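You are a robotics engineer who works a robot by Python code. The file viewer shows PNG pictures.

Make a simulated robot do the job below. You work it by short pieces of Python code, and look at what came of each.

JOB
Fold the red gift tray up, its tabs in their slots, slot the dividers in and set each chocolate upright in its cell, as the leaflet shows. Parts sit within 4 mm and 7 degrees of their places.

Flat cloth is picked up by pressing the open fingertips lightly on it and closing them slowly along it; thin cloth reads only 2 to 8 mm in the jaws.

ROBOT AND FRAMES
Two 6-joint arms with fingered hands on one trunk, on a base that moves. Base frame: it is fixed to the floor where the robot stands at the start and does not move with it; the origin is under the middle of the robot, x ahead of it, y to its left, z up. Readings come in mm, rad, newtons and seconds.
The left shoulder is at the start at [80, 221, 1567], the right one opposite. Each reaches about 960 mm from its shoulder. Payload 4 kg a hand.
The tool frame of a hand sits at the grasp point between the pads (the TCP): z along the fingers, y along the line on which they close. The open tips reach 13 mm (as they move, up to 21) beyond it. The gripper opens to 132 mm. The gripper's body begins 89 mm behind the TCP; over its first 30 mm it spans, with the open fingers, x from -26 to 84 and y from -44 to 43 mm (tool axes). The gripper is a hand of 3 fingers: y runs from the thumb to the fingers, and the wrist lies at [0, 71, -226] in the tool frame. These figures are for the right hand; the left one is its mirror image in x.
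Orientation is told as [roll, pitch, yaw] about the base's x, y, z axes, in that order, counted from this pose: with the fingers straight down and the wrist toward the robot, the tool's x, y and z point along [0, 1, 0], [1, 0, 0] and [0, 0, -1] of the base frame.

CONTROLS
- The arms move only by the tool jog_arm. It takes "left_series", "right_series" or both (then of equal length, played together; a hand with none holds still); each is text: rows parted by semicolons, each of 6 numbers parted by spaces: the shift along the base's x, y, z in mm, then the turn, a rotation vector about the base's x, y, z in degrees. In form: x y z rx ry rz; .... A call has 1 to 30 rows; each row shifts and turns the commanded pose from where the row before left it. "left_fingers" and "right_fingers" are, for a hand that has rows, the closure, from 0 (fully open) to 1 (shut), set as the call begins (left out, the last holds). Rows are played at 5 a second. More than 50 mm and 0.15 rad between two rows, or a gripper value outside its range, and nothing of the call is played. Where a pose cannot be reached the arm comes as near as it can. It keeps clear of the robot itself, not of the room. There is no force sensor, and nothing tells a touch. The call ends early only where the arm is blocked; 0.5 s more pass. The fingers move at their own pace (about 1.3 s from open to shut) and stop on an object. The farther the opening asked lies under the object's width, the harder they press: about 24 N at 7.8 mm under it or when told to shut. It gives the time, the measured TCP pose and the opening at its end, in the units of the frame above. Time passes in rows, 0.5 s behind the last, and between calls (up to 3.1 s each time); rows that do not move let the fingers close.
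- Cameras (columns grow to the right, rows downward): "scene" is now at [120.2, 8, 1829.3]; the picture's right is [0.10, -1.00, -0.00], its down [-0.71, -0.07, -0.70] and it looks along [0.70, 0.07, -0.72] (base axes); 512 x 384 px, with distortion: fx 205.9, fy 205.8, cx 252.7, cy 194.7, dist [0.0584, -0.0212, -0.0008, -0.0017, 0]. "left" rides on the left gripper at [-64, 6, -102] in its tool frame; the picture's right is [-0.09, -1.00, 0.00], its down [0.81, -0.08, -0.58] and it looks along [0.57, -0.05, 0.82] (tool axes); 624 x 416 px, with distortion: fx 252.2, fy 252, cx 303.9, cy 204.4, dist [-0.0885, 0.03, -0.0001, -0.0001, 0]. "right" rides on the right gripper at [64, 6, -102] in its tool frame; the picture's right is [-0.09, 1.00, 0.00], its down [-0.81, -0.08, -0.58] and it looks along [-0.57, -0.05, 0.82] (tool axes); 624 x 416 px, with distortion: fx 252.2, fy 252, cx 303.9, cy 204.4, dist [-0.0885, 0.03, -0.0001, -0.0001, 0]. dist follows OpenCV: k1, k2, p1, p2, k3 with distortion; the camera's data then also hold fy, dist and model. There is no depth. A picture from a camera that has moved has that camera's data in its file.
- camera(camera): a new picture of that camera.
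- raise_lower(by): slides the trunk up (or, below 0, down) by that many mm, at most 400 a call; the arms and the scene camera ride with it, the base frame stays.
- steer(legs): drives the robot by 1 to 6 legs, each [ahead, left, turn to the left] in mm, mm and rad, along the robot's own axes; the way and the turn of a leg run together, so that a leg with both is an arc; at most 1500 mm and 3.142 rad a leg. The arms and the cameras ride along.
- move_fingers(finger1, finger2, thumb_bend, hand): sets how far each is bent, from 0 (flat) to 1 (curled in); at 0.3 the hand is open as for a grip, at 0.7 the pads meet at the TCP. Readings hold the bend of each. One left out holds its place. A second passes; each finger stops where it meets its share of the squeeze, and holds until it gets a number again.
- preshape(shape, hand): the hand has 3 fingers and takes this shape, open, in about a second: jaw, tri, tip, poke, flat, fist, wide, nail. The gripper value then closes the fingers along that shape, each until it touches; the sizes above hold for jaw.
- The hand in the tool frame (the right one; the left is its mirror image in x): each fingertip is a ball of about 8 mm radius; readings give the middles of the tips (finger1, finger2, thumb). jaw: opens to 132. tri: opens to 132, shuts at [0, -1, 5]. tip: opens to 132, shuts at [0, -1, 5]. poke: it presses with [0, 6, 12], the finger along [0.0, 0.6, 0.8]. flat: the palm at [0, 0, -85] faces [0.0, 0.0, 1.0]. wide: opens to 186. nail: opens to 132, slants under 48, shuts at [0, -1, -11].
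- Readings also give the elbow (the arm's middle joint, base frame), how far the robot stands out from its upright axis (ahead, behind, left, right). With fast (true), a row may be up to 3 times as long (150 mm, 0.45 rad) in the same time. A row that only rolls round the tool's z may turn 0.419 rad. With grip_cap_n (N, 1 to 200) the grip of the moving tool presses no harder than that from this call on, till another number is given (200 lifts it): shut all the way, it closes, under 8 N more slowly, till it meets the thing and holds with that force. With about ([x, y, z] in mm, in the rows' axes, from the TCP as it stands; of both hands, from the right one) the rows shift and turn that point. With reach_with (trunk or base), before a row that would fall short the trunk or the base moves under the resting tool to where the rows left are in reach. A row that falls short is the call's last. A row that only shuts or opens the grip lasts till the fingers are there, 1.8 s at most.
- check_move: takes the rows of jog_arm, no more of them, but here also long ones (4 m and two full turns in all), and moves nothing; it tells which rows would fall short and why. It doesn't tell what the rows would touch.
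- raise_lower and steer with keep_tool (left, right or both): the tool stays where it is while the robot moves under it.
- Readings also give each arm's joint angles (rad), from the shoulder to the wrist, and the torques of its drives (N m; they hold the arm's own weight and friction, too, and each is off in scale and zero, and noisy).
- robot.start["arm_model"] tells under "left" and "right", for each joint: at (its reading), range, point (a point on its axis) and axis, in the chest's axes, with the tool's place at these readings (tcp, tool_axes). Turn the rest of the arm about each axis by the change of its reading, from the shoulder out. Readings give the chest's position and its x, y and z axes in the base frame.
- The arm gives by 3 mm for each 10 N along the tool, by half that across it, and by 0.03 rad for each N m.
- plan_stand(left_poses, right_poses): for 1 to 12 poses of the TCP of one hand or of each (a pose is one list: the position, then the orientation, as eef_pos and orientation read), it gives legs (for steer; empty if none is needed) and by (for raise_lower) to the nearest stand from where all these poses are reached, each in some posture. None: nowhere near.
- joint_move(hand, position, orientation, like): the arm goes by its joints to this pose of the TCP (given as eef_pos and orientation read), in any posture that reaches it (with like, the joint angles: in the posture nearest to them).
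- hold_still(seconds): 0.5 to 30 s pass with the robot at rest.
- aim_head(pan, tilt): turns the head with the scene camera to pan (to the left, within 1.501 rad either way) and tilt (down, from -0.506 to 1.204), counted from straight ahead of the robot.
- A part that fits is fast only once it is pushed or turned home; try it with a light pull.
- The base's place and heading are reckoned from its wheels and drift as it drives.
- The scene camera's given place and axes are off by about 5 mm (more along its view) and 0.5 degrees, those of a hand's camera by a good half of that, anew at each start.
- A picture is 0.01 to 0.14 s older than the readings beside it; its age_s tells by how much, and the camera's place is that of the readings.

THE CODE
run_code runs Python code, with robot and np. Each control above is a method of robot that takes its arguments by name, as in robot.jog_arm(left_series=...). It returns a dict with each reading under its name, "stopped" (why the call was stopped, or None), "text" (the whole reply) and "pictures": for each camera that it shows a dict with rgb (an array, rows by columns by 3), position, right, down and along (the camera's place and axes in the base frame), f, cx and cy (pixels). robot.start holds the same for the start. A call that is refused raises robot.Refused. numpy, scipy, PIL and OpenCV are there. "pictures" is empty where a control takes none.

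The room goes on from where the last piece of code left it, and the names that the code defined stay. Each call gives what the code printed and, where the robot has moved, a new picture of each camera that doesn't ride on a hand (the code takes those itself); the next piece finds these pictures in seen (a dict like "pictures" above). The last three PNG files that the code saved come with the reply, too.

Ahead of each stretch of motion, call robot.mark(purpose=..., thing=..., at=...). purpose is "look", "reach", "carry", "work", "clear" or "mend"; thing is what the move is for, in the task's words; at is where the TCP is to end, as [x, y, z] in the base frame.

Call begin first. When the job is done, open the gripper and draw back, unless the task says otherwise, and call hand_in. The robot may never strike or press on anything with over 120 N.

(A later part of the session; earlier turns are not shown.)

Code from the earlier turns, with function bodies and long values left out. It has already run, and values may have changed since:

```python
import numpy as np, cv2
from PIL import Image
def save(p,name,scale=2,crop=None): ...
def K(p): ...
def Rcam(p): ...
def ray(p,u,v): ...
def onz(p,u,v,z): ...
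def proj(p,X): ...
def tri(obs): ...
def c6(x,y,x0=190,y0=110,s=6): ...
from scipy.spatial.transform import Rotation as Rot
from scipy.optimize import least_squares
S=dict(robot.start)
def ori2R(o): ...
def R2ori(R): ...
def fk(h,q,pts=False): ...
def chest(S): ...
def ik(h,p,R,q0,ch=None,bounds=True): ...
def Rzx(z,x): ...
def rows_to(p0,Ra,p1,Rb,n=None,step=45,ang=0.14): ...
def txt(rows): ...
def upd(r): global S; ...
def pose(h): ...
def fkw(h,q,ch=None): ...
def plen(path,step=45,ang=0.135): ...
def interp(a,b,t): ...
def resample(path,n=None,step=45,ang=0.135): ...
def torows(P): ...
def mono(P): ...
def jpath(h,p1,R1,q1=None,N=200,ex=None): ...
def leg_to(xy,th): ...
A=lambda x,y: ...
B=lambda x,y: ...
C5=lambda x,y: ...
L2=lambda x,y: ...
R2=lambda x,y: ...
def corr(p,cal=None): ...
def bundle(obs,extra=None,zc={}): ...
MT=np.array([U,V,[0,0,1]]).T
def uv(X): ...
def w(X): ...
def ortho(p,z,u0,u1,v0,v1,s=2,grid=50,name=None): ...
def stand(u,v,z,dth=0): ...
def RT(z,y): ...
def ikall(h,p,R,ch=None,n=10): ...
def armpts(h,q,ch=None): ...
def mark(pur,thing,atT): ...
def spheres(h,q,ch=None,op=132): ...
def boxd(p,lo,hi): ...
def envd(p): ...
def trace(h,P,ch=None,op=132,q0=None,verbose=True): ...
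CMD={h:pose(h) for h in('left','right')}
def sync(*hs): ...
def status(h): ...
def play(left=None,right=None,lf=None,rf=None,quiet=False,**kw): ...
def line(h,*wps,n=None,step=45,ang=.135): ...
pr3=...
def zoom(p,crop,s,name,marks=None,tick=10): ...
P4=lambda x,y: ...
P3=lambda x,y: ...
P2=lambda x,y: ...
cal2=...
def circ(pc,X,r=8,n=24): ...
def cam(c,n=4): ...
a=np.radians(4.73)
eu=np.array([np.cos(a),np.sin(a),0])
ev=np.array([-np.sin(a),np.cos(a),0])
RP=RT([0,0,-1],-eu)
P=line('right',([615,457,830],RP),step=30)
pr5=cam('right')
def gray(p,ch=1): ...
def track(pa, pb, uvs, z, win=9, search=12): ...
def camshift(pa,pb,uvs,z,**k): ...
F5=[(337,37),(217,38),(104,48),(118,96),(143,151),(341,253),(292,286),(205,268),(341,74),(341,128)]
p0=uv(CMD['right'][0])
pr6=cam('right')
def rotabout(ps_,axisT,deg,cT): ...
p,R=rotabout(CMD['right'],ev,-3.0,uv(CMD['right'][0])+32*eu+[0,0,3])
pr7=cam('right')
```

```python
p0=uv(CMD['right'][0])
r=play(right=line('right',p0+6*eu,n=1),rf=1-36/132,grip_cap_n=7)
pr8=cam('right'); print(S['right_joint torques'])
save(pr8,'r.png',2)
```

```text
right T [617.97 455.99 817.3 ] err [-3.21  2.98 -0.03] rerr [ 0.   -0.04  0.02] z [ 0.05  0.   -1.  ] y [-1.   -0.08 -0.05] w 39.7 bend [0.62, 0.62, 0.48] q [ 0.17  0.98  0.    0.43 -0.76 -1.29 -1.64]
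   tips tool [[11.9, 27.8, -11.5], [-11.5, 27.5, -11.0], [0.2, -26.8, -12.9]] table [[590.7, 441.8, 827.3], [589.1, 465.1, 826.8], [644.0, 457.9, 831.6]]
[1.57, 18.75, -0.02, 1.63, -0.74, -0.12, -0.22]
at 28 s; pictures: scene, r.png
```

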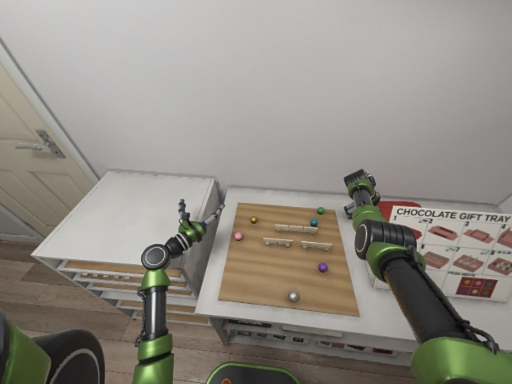

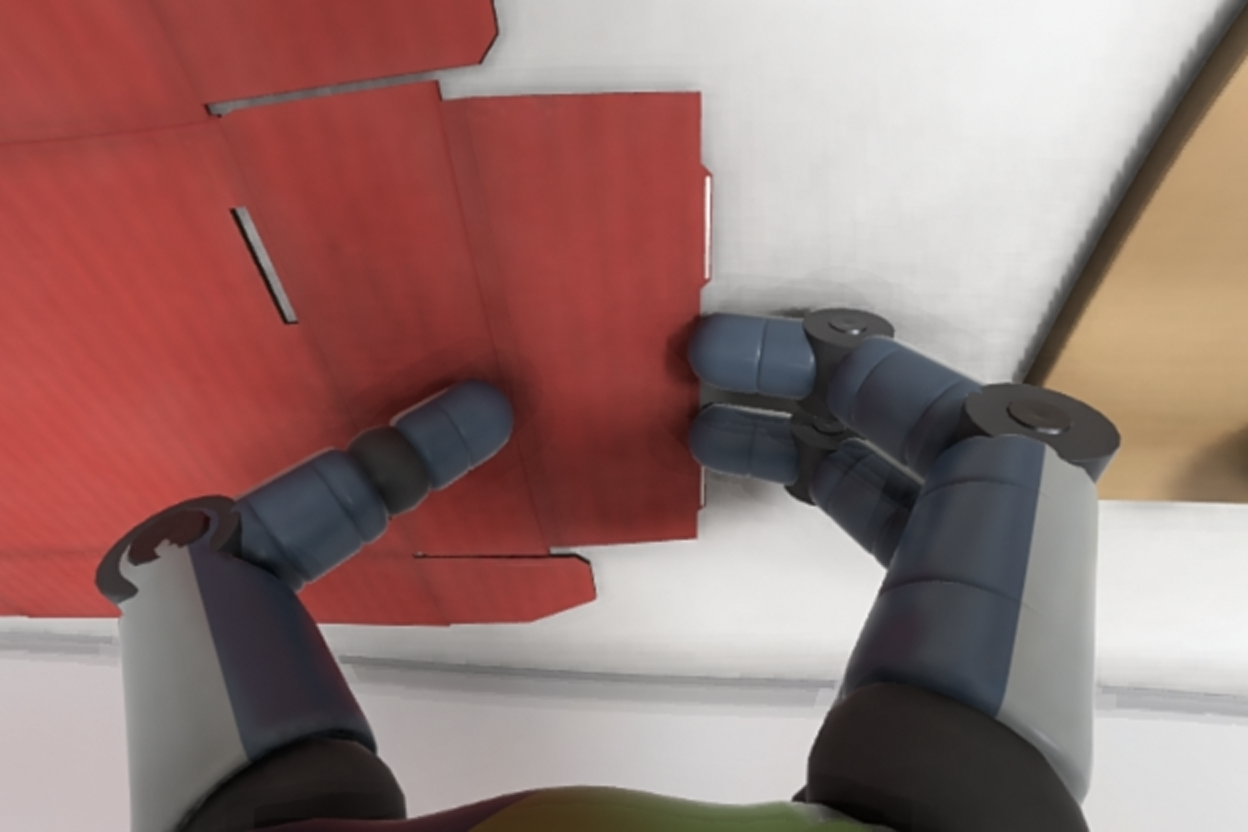

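```python
CT={'right':(np.array([64,6,-102.]),np.array([[-0.0925,0.9957,0.0016],[-0.8146,-0.0748,-0.5751],[-0.5726,-0.0545,0.818]]).T)}
def toolcam(p,h='right',cal=None):
    q=dict(p); q['position']=CT[h][0]; q['right'],q['down'],q['along']=CT[h][1].T; return corr(q,cal)
ct={'right':np.array([1.5,0,0,-.17,.21,-.11])}
def onx(p,u,v,x):
    o,d=ray(toolcam(p,cal=ct),u,v); return o+d*(x-o[0])/d[0]
for n,(u,v,x) in dict(th_tip=(472,422,0),th_dip=(388,470,0),th_pip=(160,540,11),f1tip=(727,350,12),f1dip=(848,324,21.5),f1pip=(1040,412,23),f2dip=(825,427,-2.5)).items():
    print(n,onx(pr8,u/2-.25,v/2-.25,x))
zoom(pr8,(200,130,440,260),6,'c.png')
print(S['right_fingertips'])
```

```text
th_tip [ -0.   -28.67 -12.45]
th_dip [  0.   -43.02 -27.07]
th_pip [ 11.   -67.15 -53.4 ]
f1tip [ 12.    27.55 -10.26]
f1dip [ 21.5   46.96 -20.79]
f1pip [ 23.    59.99 -51.7 ]
f2dip [ -2.5   46.83 -19.91]
[[11.9, 27.8, -11.5], [-11.5, 27.5, -11.0], [0.2, -26.8, -12.9]]
at 28 s; pictures: c.png
```

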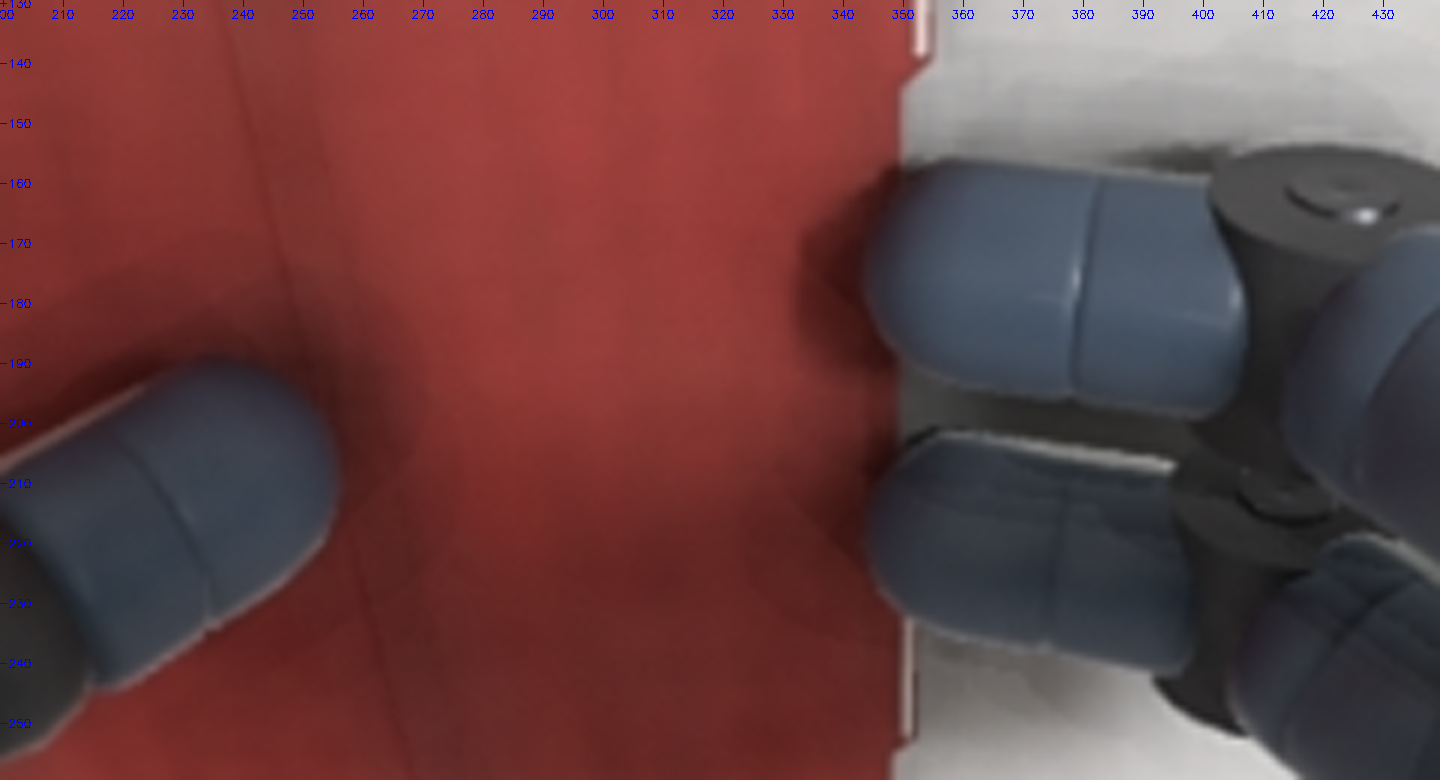

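```python
r=play(right=line('right',uv(CMD['right'][0])+1*eu,n=2),rf=1-31/132,grip_cap_n=12)
pr9=cam('right'); print(S['right_joint torques'])
save(pr9,'r.png',2); zoom(pr9,(200,130,440,260),6,'c.png')
```

```text
right T [621.98 455.35 818.1 ] err [-0.2   2.25  0.77] rerr [-0.17  0.01  0.01] z [ 0.05  0.   -1.  ] y [-1.   -0.08 -0.05] w 40.0 bend [0.62, 0.62, 0.48] q [ 0.17  1.    0.    0.39 -0.76 -1.27 -1.62]
   tips tool [[11.6, 26.9, -11.9], [-12.2, 28.2, -12.3], [0.2, -26.8, -12.9]] table [[595.5, 441.5, 828.6], [592.3, 465.2, 828.9], [648.0, 457.3, 832.4]]
[0.19, 19.02, -1.16, 2.47, -0.73, 0.39, -0.02]
at 29 s; pictures: scene, r.png, c.png
```

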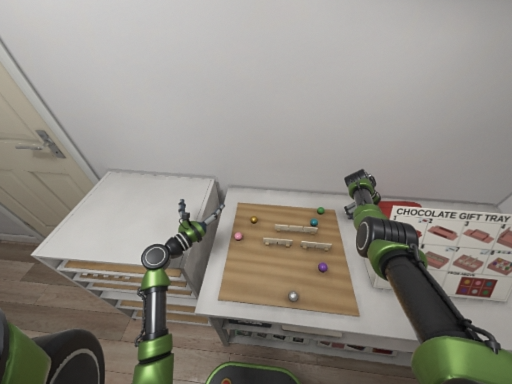

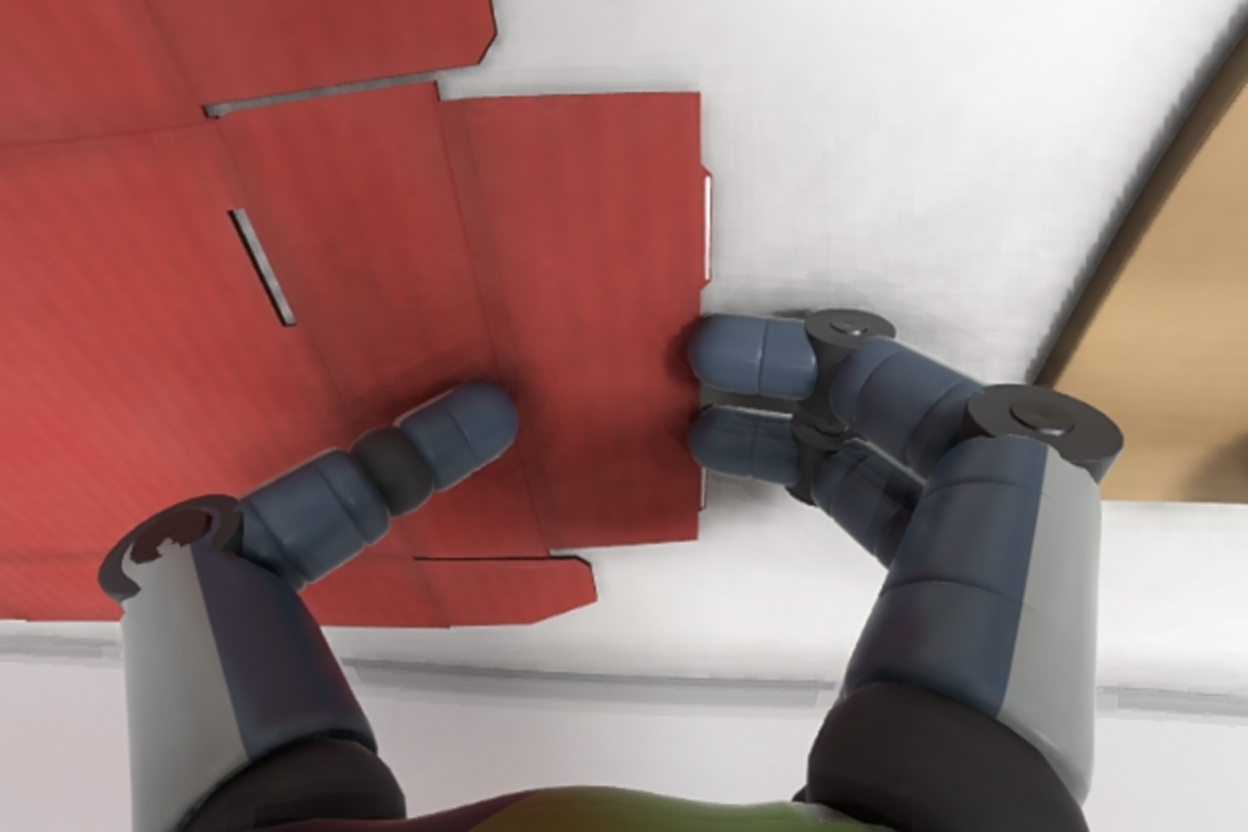

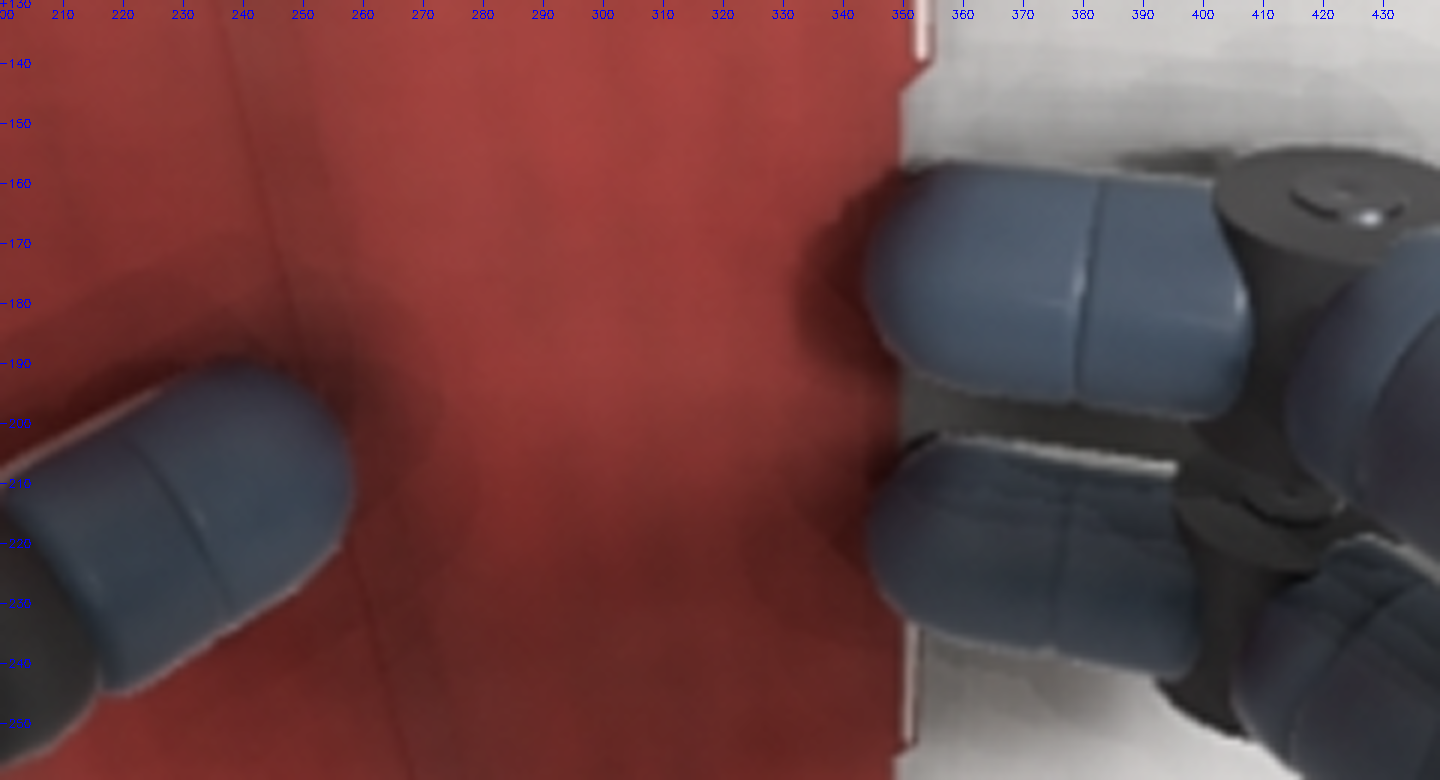

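```python
def arc(h,axisT,deg,c_tool,shift=(0,0,0),n=None):
    p,R=CMD[h]; c=uv(p+R@np.array(c_tool,float)); N=n or max(1,int(np.ceil(abs(deg)/5)))
    out=[]
    for t in np.linspace(0,1,N+1):
        a,B=rotabout((p,R),axisT,deg*t,c); out.append((a+MT@np.array(shift,float)*t,B))
    return out
P=arc('right',ev,9,[0,-26,-1.5],-12*eu,n=4); trace('right',P,op=40)
r=play(right=P,grip_cap_n=6)
pr10=cam('right'); print(S['right_joint torques'])
save(pr10,'r.png',2); zoom(pr10,(200,130,440,260),6,'c.png')
```

```text
right ikerr 0.3 maxdq 0.05 q6 -1.22 -1.2 q7 -1.66 -1.57 {'leaflet': (17, 'fore', 4), 'table': (-8, 'finger', 0), 'cab': (545, 'upper', 0), 'wall': (88, 'fore', 3), 'div': (123, 'finger', 4)}
right T [612.09 455.25 821.5 ] err [2.   3.15 0.09] rerr [-0.07 -0.51  0.03] z [-0.1  -0.01 -1.  ] y [-0.99 -0.08  0.1 ] w 35.9 bend [0.64, 0.64, 0.48] q [ 0.21  1.02  0.    0.4  -0.6  -1.28 -1.71]
   tips tool [[11.9, 24.5, -10.8], [-11.2, 24.7, -11.4], [-0.1, -24.6, -14.4]] table [[589.8, 441.5, 834.6], [587.7, 464.5, 835.2], [637.9, 457.5, 833.5]]
[-2.41, 18.28, -0.88, 2.98, 0.35, -0.03, -0.17]
at 31 s; pictures: scene, r.png, c.png
```

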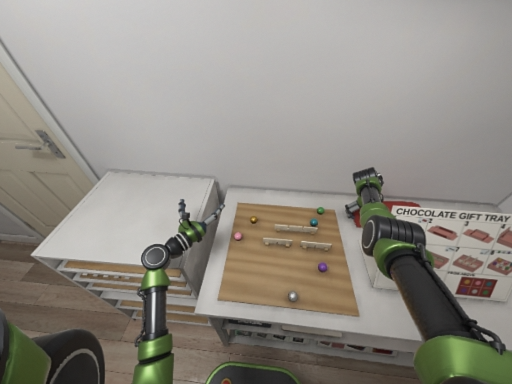

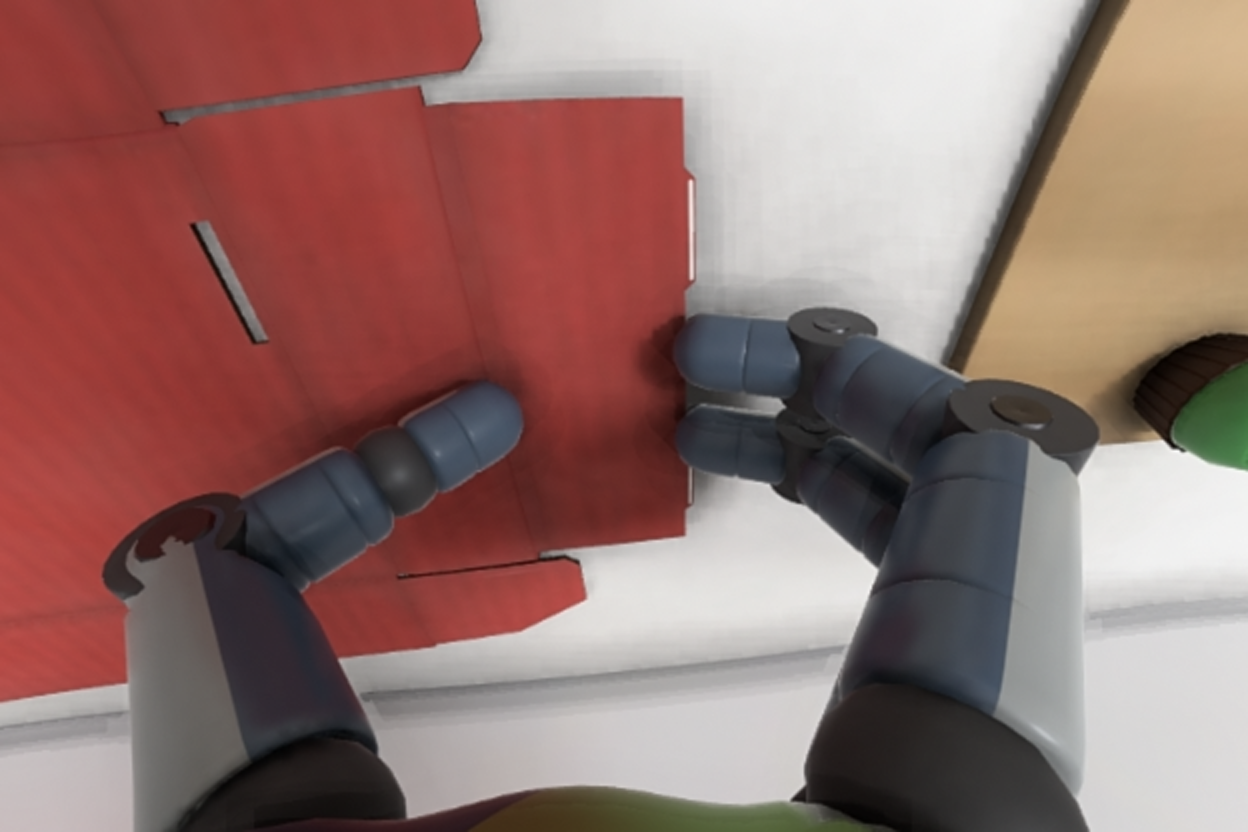

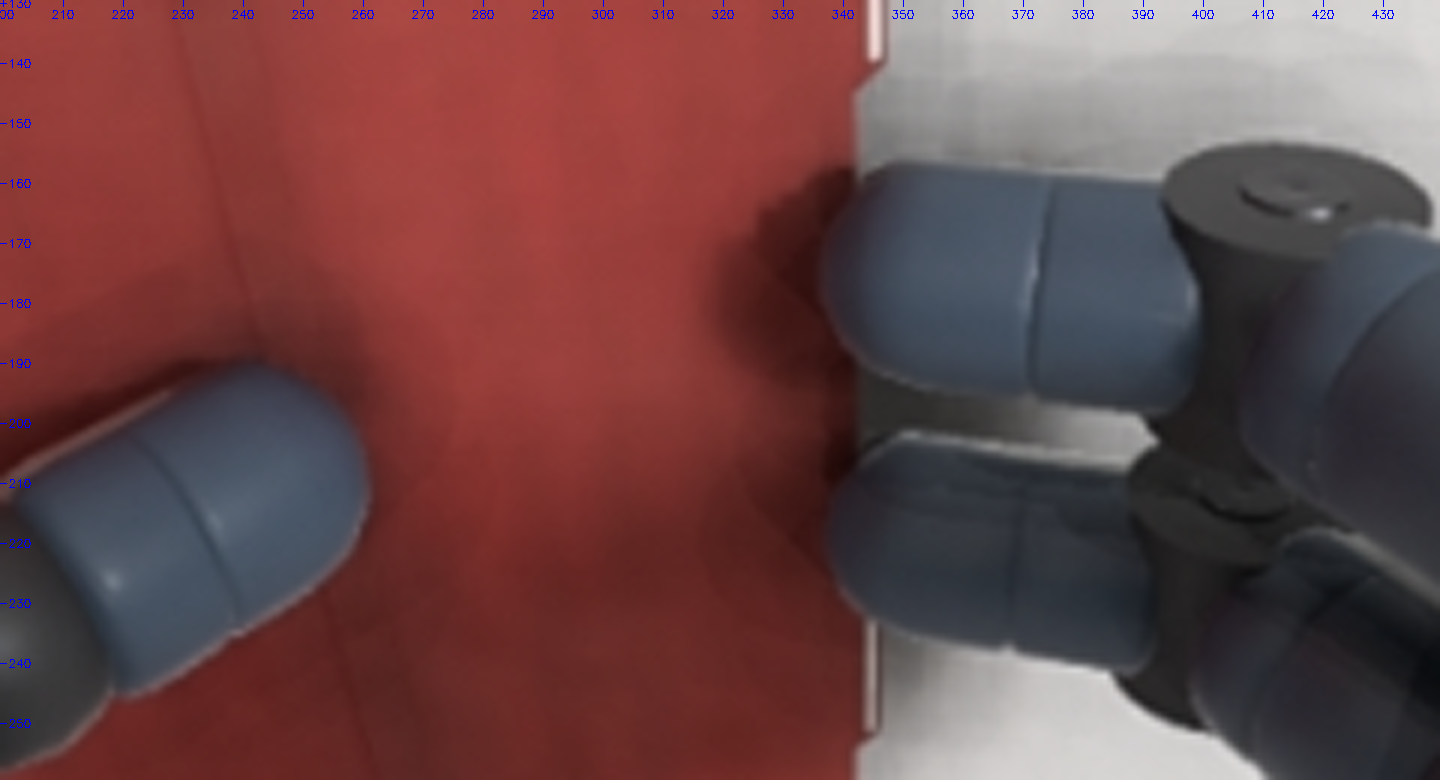

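```python
pc=corr(pr10); print('slot',uv(onz(pc,262/2,342/2,820)),'was',uv(onz(corr(pr9),290/2,324/2,820)))
P=arc('right',ev,12,[0,-25,-3],-45*eu,n=7); trace('right',P,op=36)
r=play(right=P)
pr11=cam('right'); print(S['right_joint torques'])
save(pr11,'r.png',2); zoom(pr11,(200,130,440,260),6,'c.png')
```

```text
slot [681.18 440.62 820.  ] was [688.99 442.65 820.  ]
right ikerr 0.0 maxdq 0.05 q6 -1.32 -1.22 q7 -1.78 -1.67 {'leaflet': (12, 'fore', 7), 'table': (-8, 'finger', 0), 'cab': (553, 'upper', 4), 'wall': (87, 'fore', 6), 'div': (96, 'finger', 7)}
right T [568.04 450.18 826.9 ] err [2.32 1.76 0.24] rerr [ 0.07 -0.23 -0.17] z [-0.3  -0.02 -0.95] y [-0.95 -0.08  0.31] w 31.1 bend [0.66, 0.66, 0.48] q [ 0.22  1.    0.    0.46 -0.38 -1.36 -1.8 ]
   tips tool [[11.8, 24.0, -10.5], [-11.8, 22.9, -10.8], [0.1, -24.9, -12.4]] table [[549.4, 436.8, 844.2], [548.6, 460.5, 844.2], [595.5, 452.3, 831.1]]
[-2.42, 19.58, -1.39, 2.52, 0.23, 0.39, 0.1]
at 32 s; pictures: scene, r.png, c.png
```

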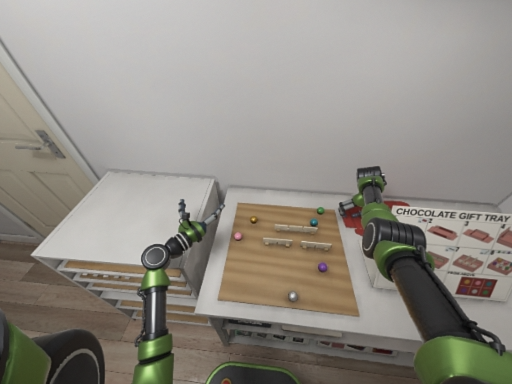

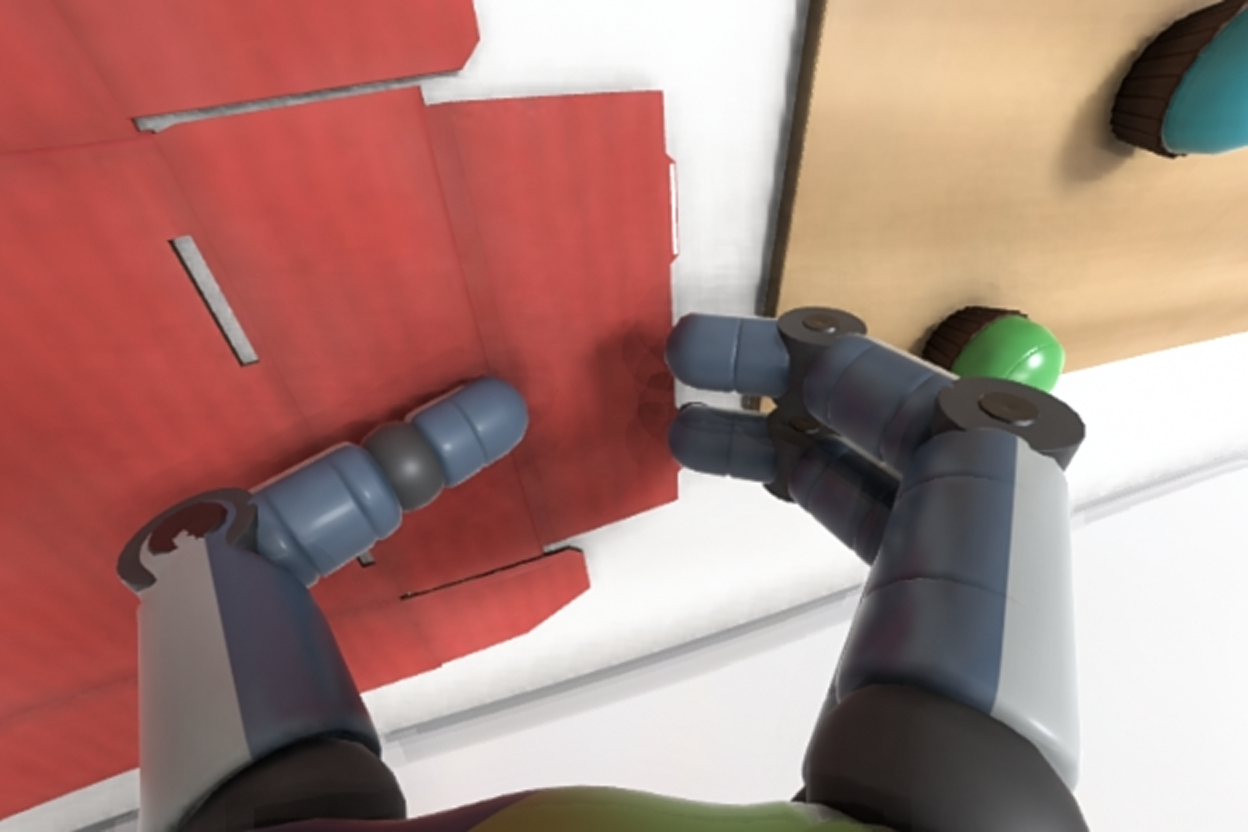

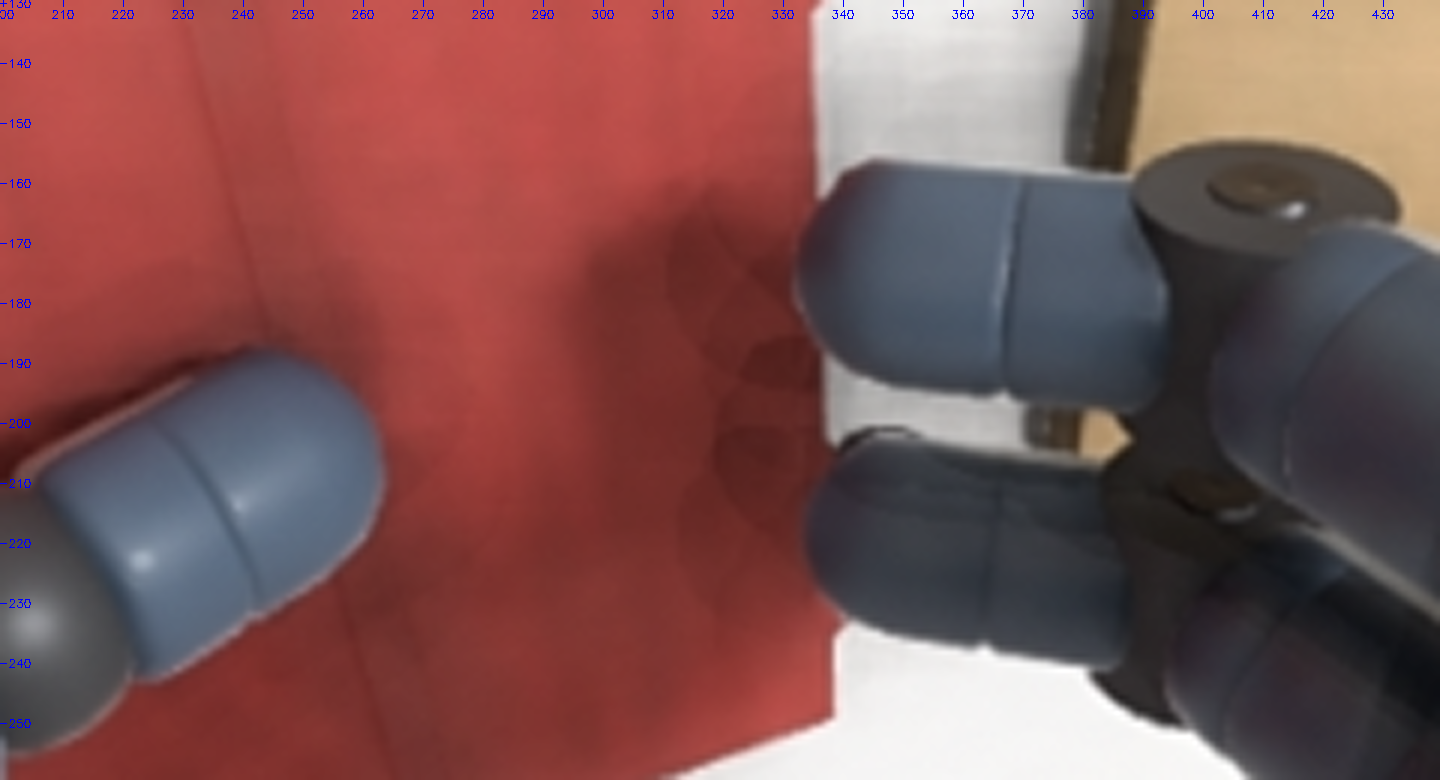

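```python
G=dict(a=94.3,b=61.8,H=41.2,E=44.3,F=44.1,ear=55.3)
def rx(d): return Rot.from_euler('x',d,degrees=True).as_matrix()
def ry(d): return Rot.from_euler('y',d,degrees=True).as_matrix()
def rz(d): return Rot.from_euler('z',d,degrees=True).as_matrix()
# points on the inner (top) face; sx=-1 left end, sy=-1 near side
def P_wall(st,sy,x,s):
    t=np.radians(st.get('w%+d'%sy,0)); return np.array([x,sy*(G['b']+s*np.cos(t)),s*np.sin(t)])
def P_ear(st,sx,sy,l,s):
    t=np.radians(st.get('w%+d'%sy,0)); e=np.radians(st.get('e%+d%+d'%(sx,sy),0)); n=np.array([0,-sy*np.sin(t),np.cos(t)])
    return P_wall(st,sy,sx*(G['a']-1.2),s)+l*(np.array([sx,0,0])*np.cos(e)+n*np.sin(e))
def P_end(st,sx,y,s):
    t=np.radians(st.get('n%+d'%sx,0)); return np.array([sx*(G['a']+s*np.cos(t)),y,s*np.sin(t)])
def P_flap(st,sx,y,s):
    t=np.radians(st.get('n%+d'%sx,0)+st.get('f%+d'%sx,0)); return P_end(st,sx,y,G['E'])+s*np.array([sx*np.cos(t),0,np.sin(t)])
def place(st,X): return np.array(X)@(rz(st['yaw'])@ry(st.get('pitch',0))@rx(st.get('roll',0))).T+[st['u'],st['v'],st['z']]
def outline(st):
    a,b,H,E,F=G['a'],G['b'],G['H'],G['E'],G['F']; L=[]
    L.append([[-a,-b,0],[a,-b,0],[a,b,0],[-a,b,0]])
    for s in(-1,1):
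        L.append([P_wall(st,s,x,h) for x,h in((-a+1,0),(-a+1,H),(a-1,H),(a-1,0))])
        L.append([P_end(st,s,y,h) for y,h in((-60.9,0),(-60.9,E),(60.9,E),(60.9,0))])
        L.append([P_flap(st,s,y,h) for y,h in((-58.3,0),(-55.2,F),(55.2,F),(58.3,0))])
        for s2 in(-1,1):
            L.append([P_ear(st,s,s2,l,h) for l,h in((0,2),(0,H-1),(33,H-4),(55.3,23),(55.3,5),(52,2))])
            L.append([[s*x,s2*y,0] for x,y in((89.7,19.2),(93.2,19.2),(93.2,45.1),(89.7,45.1))])
    return [place(st,l) for l in L]
def overlay(p,st,name,s=2,crop=None,polys=None):
    pc=corr(p); x0,y0,x1,y1=crop or (0,0,p['rgb'].shape[1],p['rgb'].shape[0])
    im=cv2.resize(p['rgb'][y0:y1,x0:x1],None,fx=s,fy=s,interpolation=cv2.INTER_CUBIC)
    for l in (polys if polys is not None else outline(st)):
        l=np.array(l); l=np.vstack([l,l[:1]]); X=w(np.vstack([np.linspace(a,b,12) for a,b in zip(l[:-1],l[1:])])); Xc=(X-pc['position'])@Rcam(pc)
        ok=(Xc[:,2]>10)&(np.hypot(Xc[:,0],Xc[:,1])<2*Xc[:,2]); q=((proj(pc,X)-[x0,y0]+.5)*s)
        for i in range(len(q)-1):
            if ok[i] and ok[i+1]: cv2.line(im,tuple((q[i]*16).astype(int).tolist()),tuple((q[i+1]*16).astype(int).tolist()),(0,255,0),1,cv2.LINE_AA,4)
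    Image.fromarray(im).save(name)
def fit(st,free,ob,show=True):
    # ob: (picture,u,v,function of state giving the model point)
    def f(x):
        s=dict(st);s.update(zip(free,x)); return np.concatenate([proj(corr(p),w(place(s,fn(s))))[0]-[u,v] for p,u,v,fn in ob])
    r=least_squares(f,[st.get(k,0) for k in free]); s=dict(st);s.update(zip(free,map(float,r.x)))
    if show: print({k:round(s[k],1) for k in free},'res',np.hypot(*r.fun.reshape(-1,2).T).round(1))
    return s
h2=lambda p,x,y,fn:(p,x/2-.25,y/2-.25,fn)
ST=dict(u=776.5,v=470.8,z=820,yaw=4.8)
overlay(pr3,ST,'a.png',4,(60,0,330,170))
ob=[h2(pr11,663,91,lambda s:P_flap(s,-1,-55.2,G['F'])),h2(pr11,677,499,lambda s:P_flap(s,-1,55.2,G['F'])),h2(pr11,421,87,lambda s:P_end(s,-1,-60.9,G['E'])),h2(pr11,427,105,lambda s:P_end(s,-1,-58.3,G['E'])),
 h2(pr11,168,240,lambda s:[-89.7,-45.1,0]),h2(pr11,191,236,lambda s:[-93.2,-45.1,0]),h2(pr11,240,366,lambda s:[-89.7,-19.2,0]),h2(pr11,259,361,lambda s:[-93.2,-19.2,0]),h2(pr11,591,586,lambda s:P_ear(s,-1,1,55.3,23))]
ST=fit(ST,['u','v','z','yaw','f-1'],ob); overlay(pr11,ST,'b.png')
```

```text
{'u': 727.3, 'v': 464.4, 'z': 820.5, 'yaw': 5.6, 'f-1': 0.9} res [0.5 1.3 0.7 0.5 0.3 1.  1.3 0.8 2.2]
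at 32 s; pictures: a.png, b.png
```

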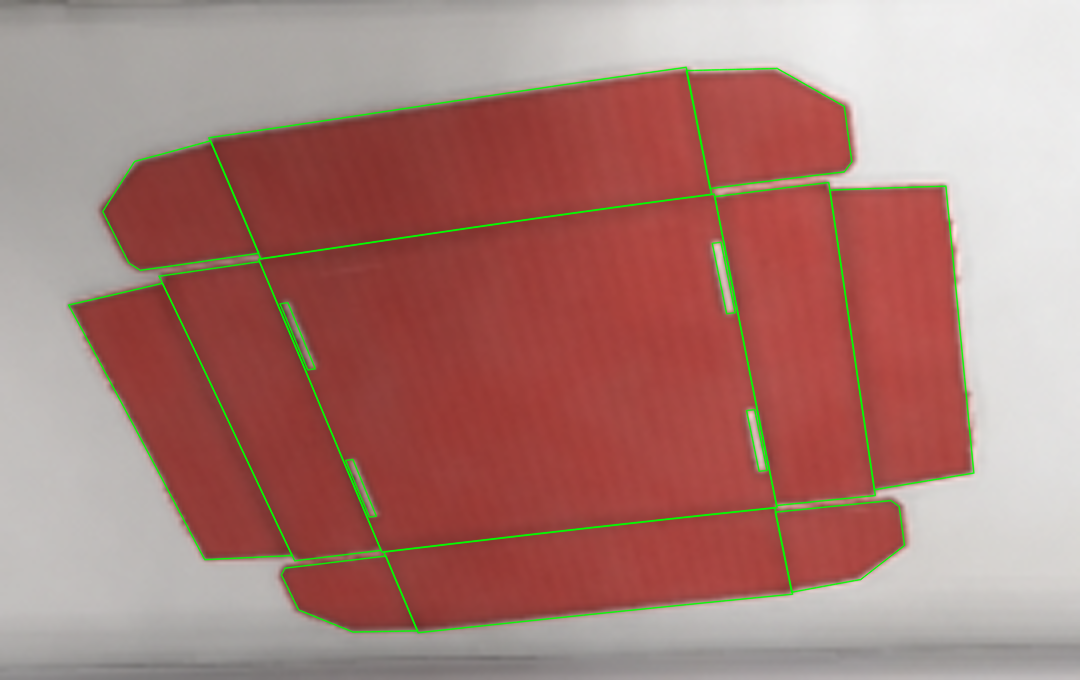

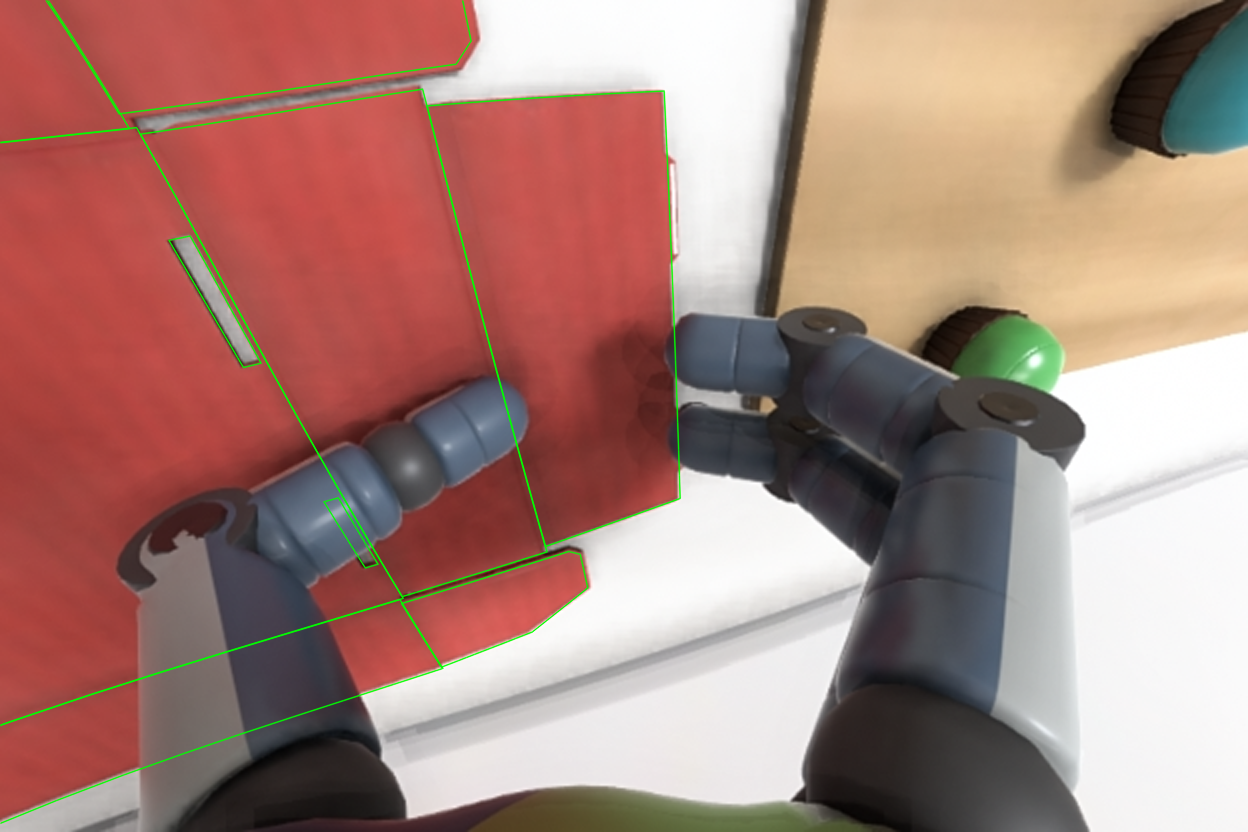

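```python
a=np.radians(5.6); eu=np.array([np.cos(a),np.sin(a),0]); ev=np.array([-np.sin(a),np.cos(a),0])
def lean(deg,e=None):
    e=eu if e is None else e; t=np.radians(deg); return RT(-np.cos(t)*np.array([0,0,1])-np.sin(t)*e,-np.cos(t)*e+np.sin(t)*np.array([0,0,1]))
p0=uv(CMD['right'][0])
mark('mend','red gift tray',[574,448,826])
P=line('right',p0+2*eu,n=2)
CMD0=CMD['right']; CMD['right']=P[-1]; P+=line('right',p0+2*eu+[0,0,7],([573,446.5,827],lean(-2)),ang=.09)[1:]; CMD['right']=CMD0
trace('right',P,op=46)
r=play(right=P,rf=1-47.5/132,grip_cap_n=20)
pr12=cam('right'); save(pr12,'r.png',2)
```

```text
right ikerr 0.0 maxdq 0.15 q6 -1.41 -1.3 q7 -1.78 -1.69 {'leaflet': (12, 'fore', 2), 'table': (-8, 'finger', 0), 'cab': (498, 'upper', 7), 'wall': (87, 'fore', 0), 'div': (83, 'finger', 7)}
right T [571.36 447.9  824.1 ] err [-1.64  1.4  -2.9 ] rerr [-0.18  0.03  0.06] z [ 0.03  0.   -1.  ] y [-0.99 -0.1  -0.03] w 48.6 bend [0.59, 0.59, 0.48] q [ 0.11  0.85  0.    0.71 -0.72 -1.43 -1.71]
   tips tool [[11.5, 32.6, -11.4], [-12.2, 32.0, -10.9], [0.0, -34.7, -11.0]] table [[539.7, 433.2, 834.4], [538.0, 456.9, 833.9], [605.5, 451.3, 836.3]]
at 35 s; pictures: scene, r.png
```

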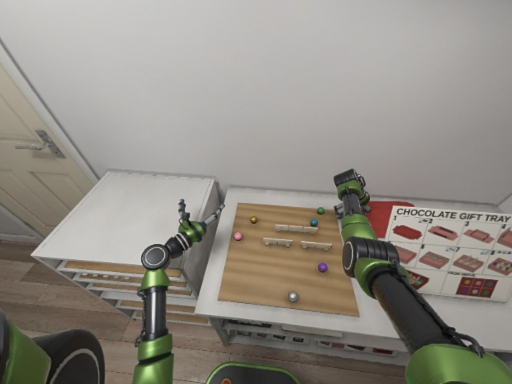

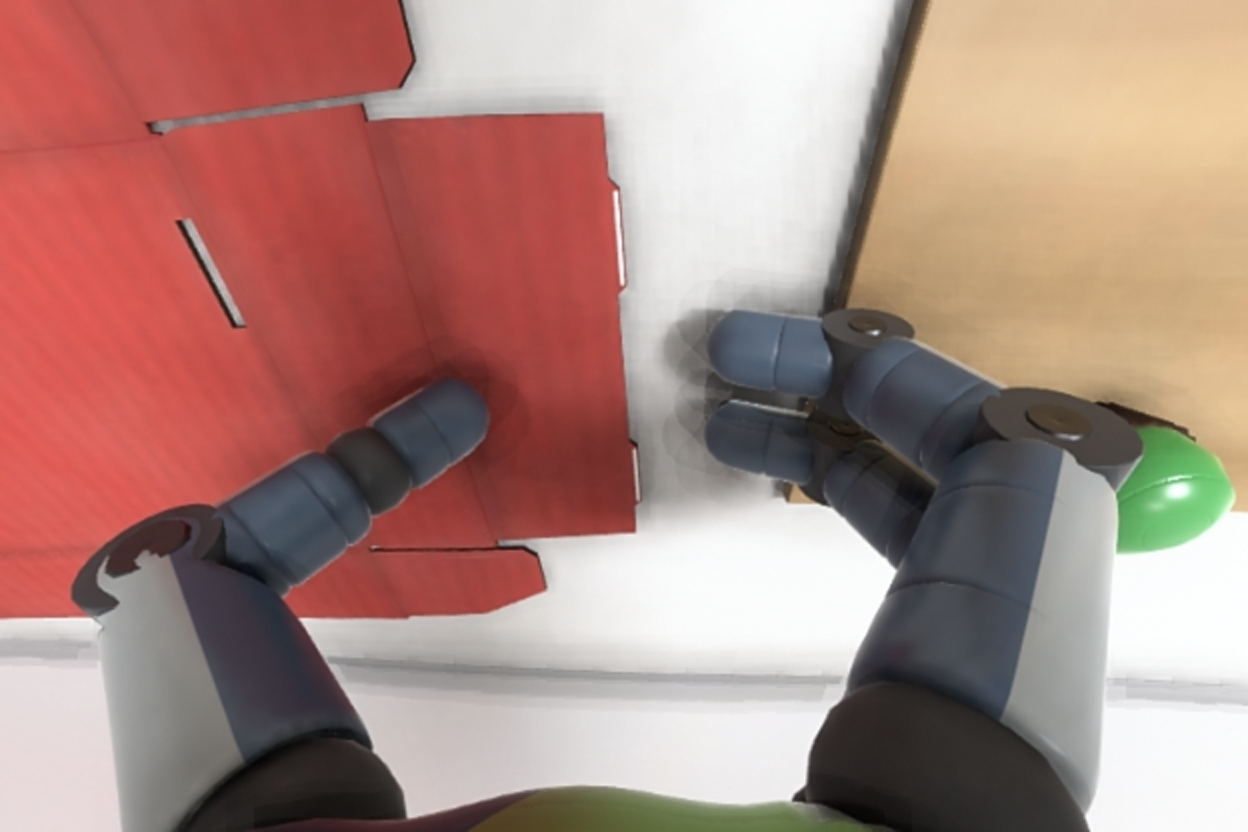

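```python
from scipy.ndimage import map_coordinates
def redness(p):
    im=p['rgb'].astype(float); return (im[...,0]-(im[...,1]+im[...,2])/2)/(im.sum(2)/3+20)
def edgepts(st,step=5):
    out=[];T=[]
    base=dict(st)
    for i,l in enumerate(outline(ST0)):
        if len(l)==4 and np.ptp(l[:,0])<5: continue
        for j in range(len(l)):
            L=np.linalg.norm(l[j]-l[(j+1)%len(l)]); n=int(L/step)
            for t in (np.arange(n)+.5)/max(n,1): T.append((i,j,(j+1)%len(l),t))
    return T
ST0=dict(u=0,v=0,z=0,yaw=0); ET=edgepts(ST0)
def epos(st,T,dt=0):
    o=outline(st); return w(np.array([o[i][j]*(1-t-dt)+o[i][k]*(t+dt) for i,j,k,t in T]))
def autofit(st,free,pics,searches=(14,7,3,2),show=True):
    st=dict(st)
    for sr in searches:
        data=[]
        for p in pics:
            pc=corr(p); rd=redness(p); br=p['rgb'].astype(float).mean(2); X=epos(st,ET); Xc=(X-pc['position'])@Rcam(pc)
            q=proj(pc,X); d=proj(pc,epos(st,ET,.01))-q; d/=np.linalg.norm(d,axis=1)[:,None]+1e-9; nn=np.stack([-d[:,1],d[:,0]],1)
            ss=np.arange(-sr-2,sr+2.01,.25); keep=[];tg=[];ns=[]
            for i in range(len(ET)):
                if Xc[i,2]<10 or np.hypot(*Xc[i,:2])>1.8*Xc[i,2] or not(3<q[i,0]<rd.shape[1]-4 and 3<q[i,1]<rd.shape[0]-4): continue
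                xy=q[i]+ss[:,None]*nn[i]; pr_=map_coordinates(rd,[xy[:,1],xy[:,0]],order=1,mode='nearest'); b=map_coordinates(br,[xy[:,1],xy[:,0]],order=1,mode='nearest')
                gch=map_coordinates(p['rgb'][...,1].astype(float),[xy[:,1],xy[:,0]],order=1,mode='nearest')
                g=np.abs(gch[6:]-gch[:-6]); ok=np.zeros(len(g),bool)
                for k in range(5,len(g)-5):
                    lo,hi=k-5,k+11
                    ok[k]=(pr_[lo]>.5 and pr_[hi]<.42 and b[hi]>125) or (pr_[hi]>.5 and pr_[lo]<.42 and b[lo]>125)
                if not ok.any(): continue
                k=np.argmax(g*ok); keep.append(ET[i]); tg.append(xy[k+3]); ns.append(nn[i])
            if keep: data.append((pc,keep,np.array(tg),np.array(ns)))
        def f(x):
            s=dict(st);s.update(zip(free,x)); return np.concatenate([((proj(pc,epos(s,T))-tg)*ns).sum(1) for pc,T,tg,ns in data])
        r=least_squares(f,[st.get(k,0) for k in free],loss='cauchy',f_scale=max(.5,sr/4),diff_step=None,x_scale=1.); st.update(zip(free,map(float,r.x)))
    if show: print({k:round(st[k],1) for k in free},'n',len(r.fun),'med',np.median(np.abs(r.fun)).round(2))
    return st
ST=fit(ST,['u','v','z','yaw'],[h2(pr12,603,113,lambda s:P_flap(s,-1,-55.2,G['F'])),h2(pr12,636,531,lambda s:P_flap(s,-1,55.2,G['F'])),h2(pr12,363,104,lambda s:P_end(s,-1,-60.9,G['E'])),h2(pr12,246,324,lambda s:[-93.2,-19.2,0])])
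ST=autofit(ST,['u','v','z','yaw','f-1'],[pr12]); overlay(pr12,ST,'b.png')
print(place(ST,P_flap(ST,-1,0,G['F'])),place(ST,P_flap(ST,-1,0,0)))
```

```text
{'u': 746.9, 'v': 463.5, 'z': 820.0, 'yaw': 5.2} res [0.3 0.6 0.1 0.6]
{'u': 746.7, 'v': 463.3, 'z': 820.9, 'yaw': 5.2, 'f-1': 1.2} n 88 med 0.36
[564.77 446.63 821.8 ] [608.68 450.65 820.86]
at 35 s; pictures: b.png
```

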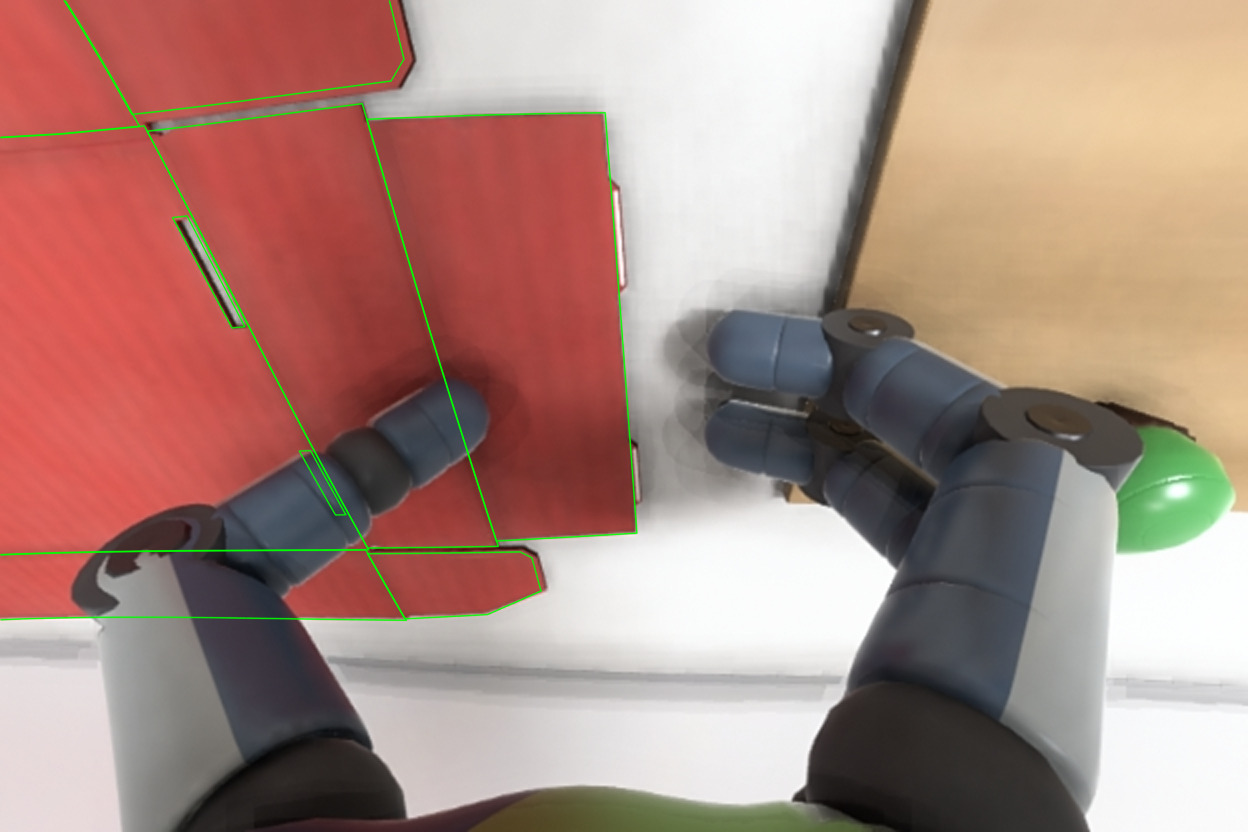

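```python
a=np.radians(5.2); eu=np.array([np.cos(a),np.sin(a),0]); ev=np.array([-np.sin(a),np.cos(a),0])
p0=uv(CMD['right'][0]); p1=p0+17*eu+[0,-.5,0]
mark('work','red gift tray',[590,448,816])
r=play(right=line('right',(p1+[0,0,-2],lean(-2.5)),p1+[0,0,-11],n=5),quiet=True)
r=play(right=line('right',uv(CMD['right'][0])+1.5*eu,n=3),rf=1-26/132,grip_cap_n=7)
pr13=cam('right'); save(pr13,'r.png',2); zoom(pr13,(200,130,440,260),6,'c.png'); print(S['right_joint torques'])
```

```text
right T [590.55 450.18 817.2 ] err [-0.87  2.51  1.2 ] rerr [ 0.02 -0.19  0.06] z [ 0.05  0.   -1.  ] y [-0.99 -0.09 -0.05] w 43.6 bend [0.62, 0.62, 0.48] q [ 0.13  0.9   0.    0.59 -0.74 -1.37 -1.67]
   tips tool [[12.1, 29.6, -12.6], [-12.2, 28.4, -11.9], [0.2, -28.4, -13.5]] table [[561.6, 435.4, 828.4], [560.6, 459.7, 827.8], [618.2, 452.5, 832.0]]
[0.56, 17.7, -1.15, 2.05, -0.2, 0.72, 0.28]
at 37 s; pictures: scene, r.png, c.png
```

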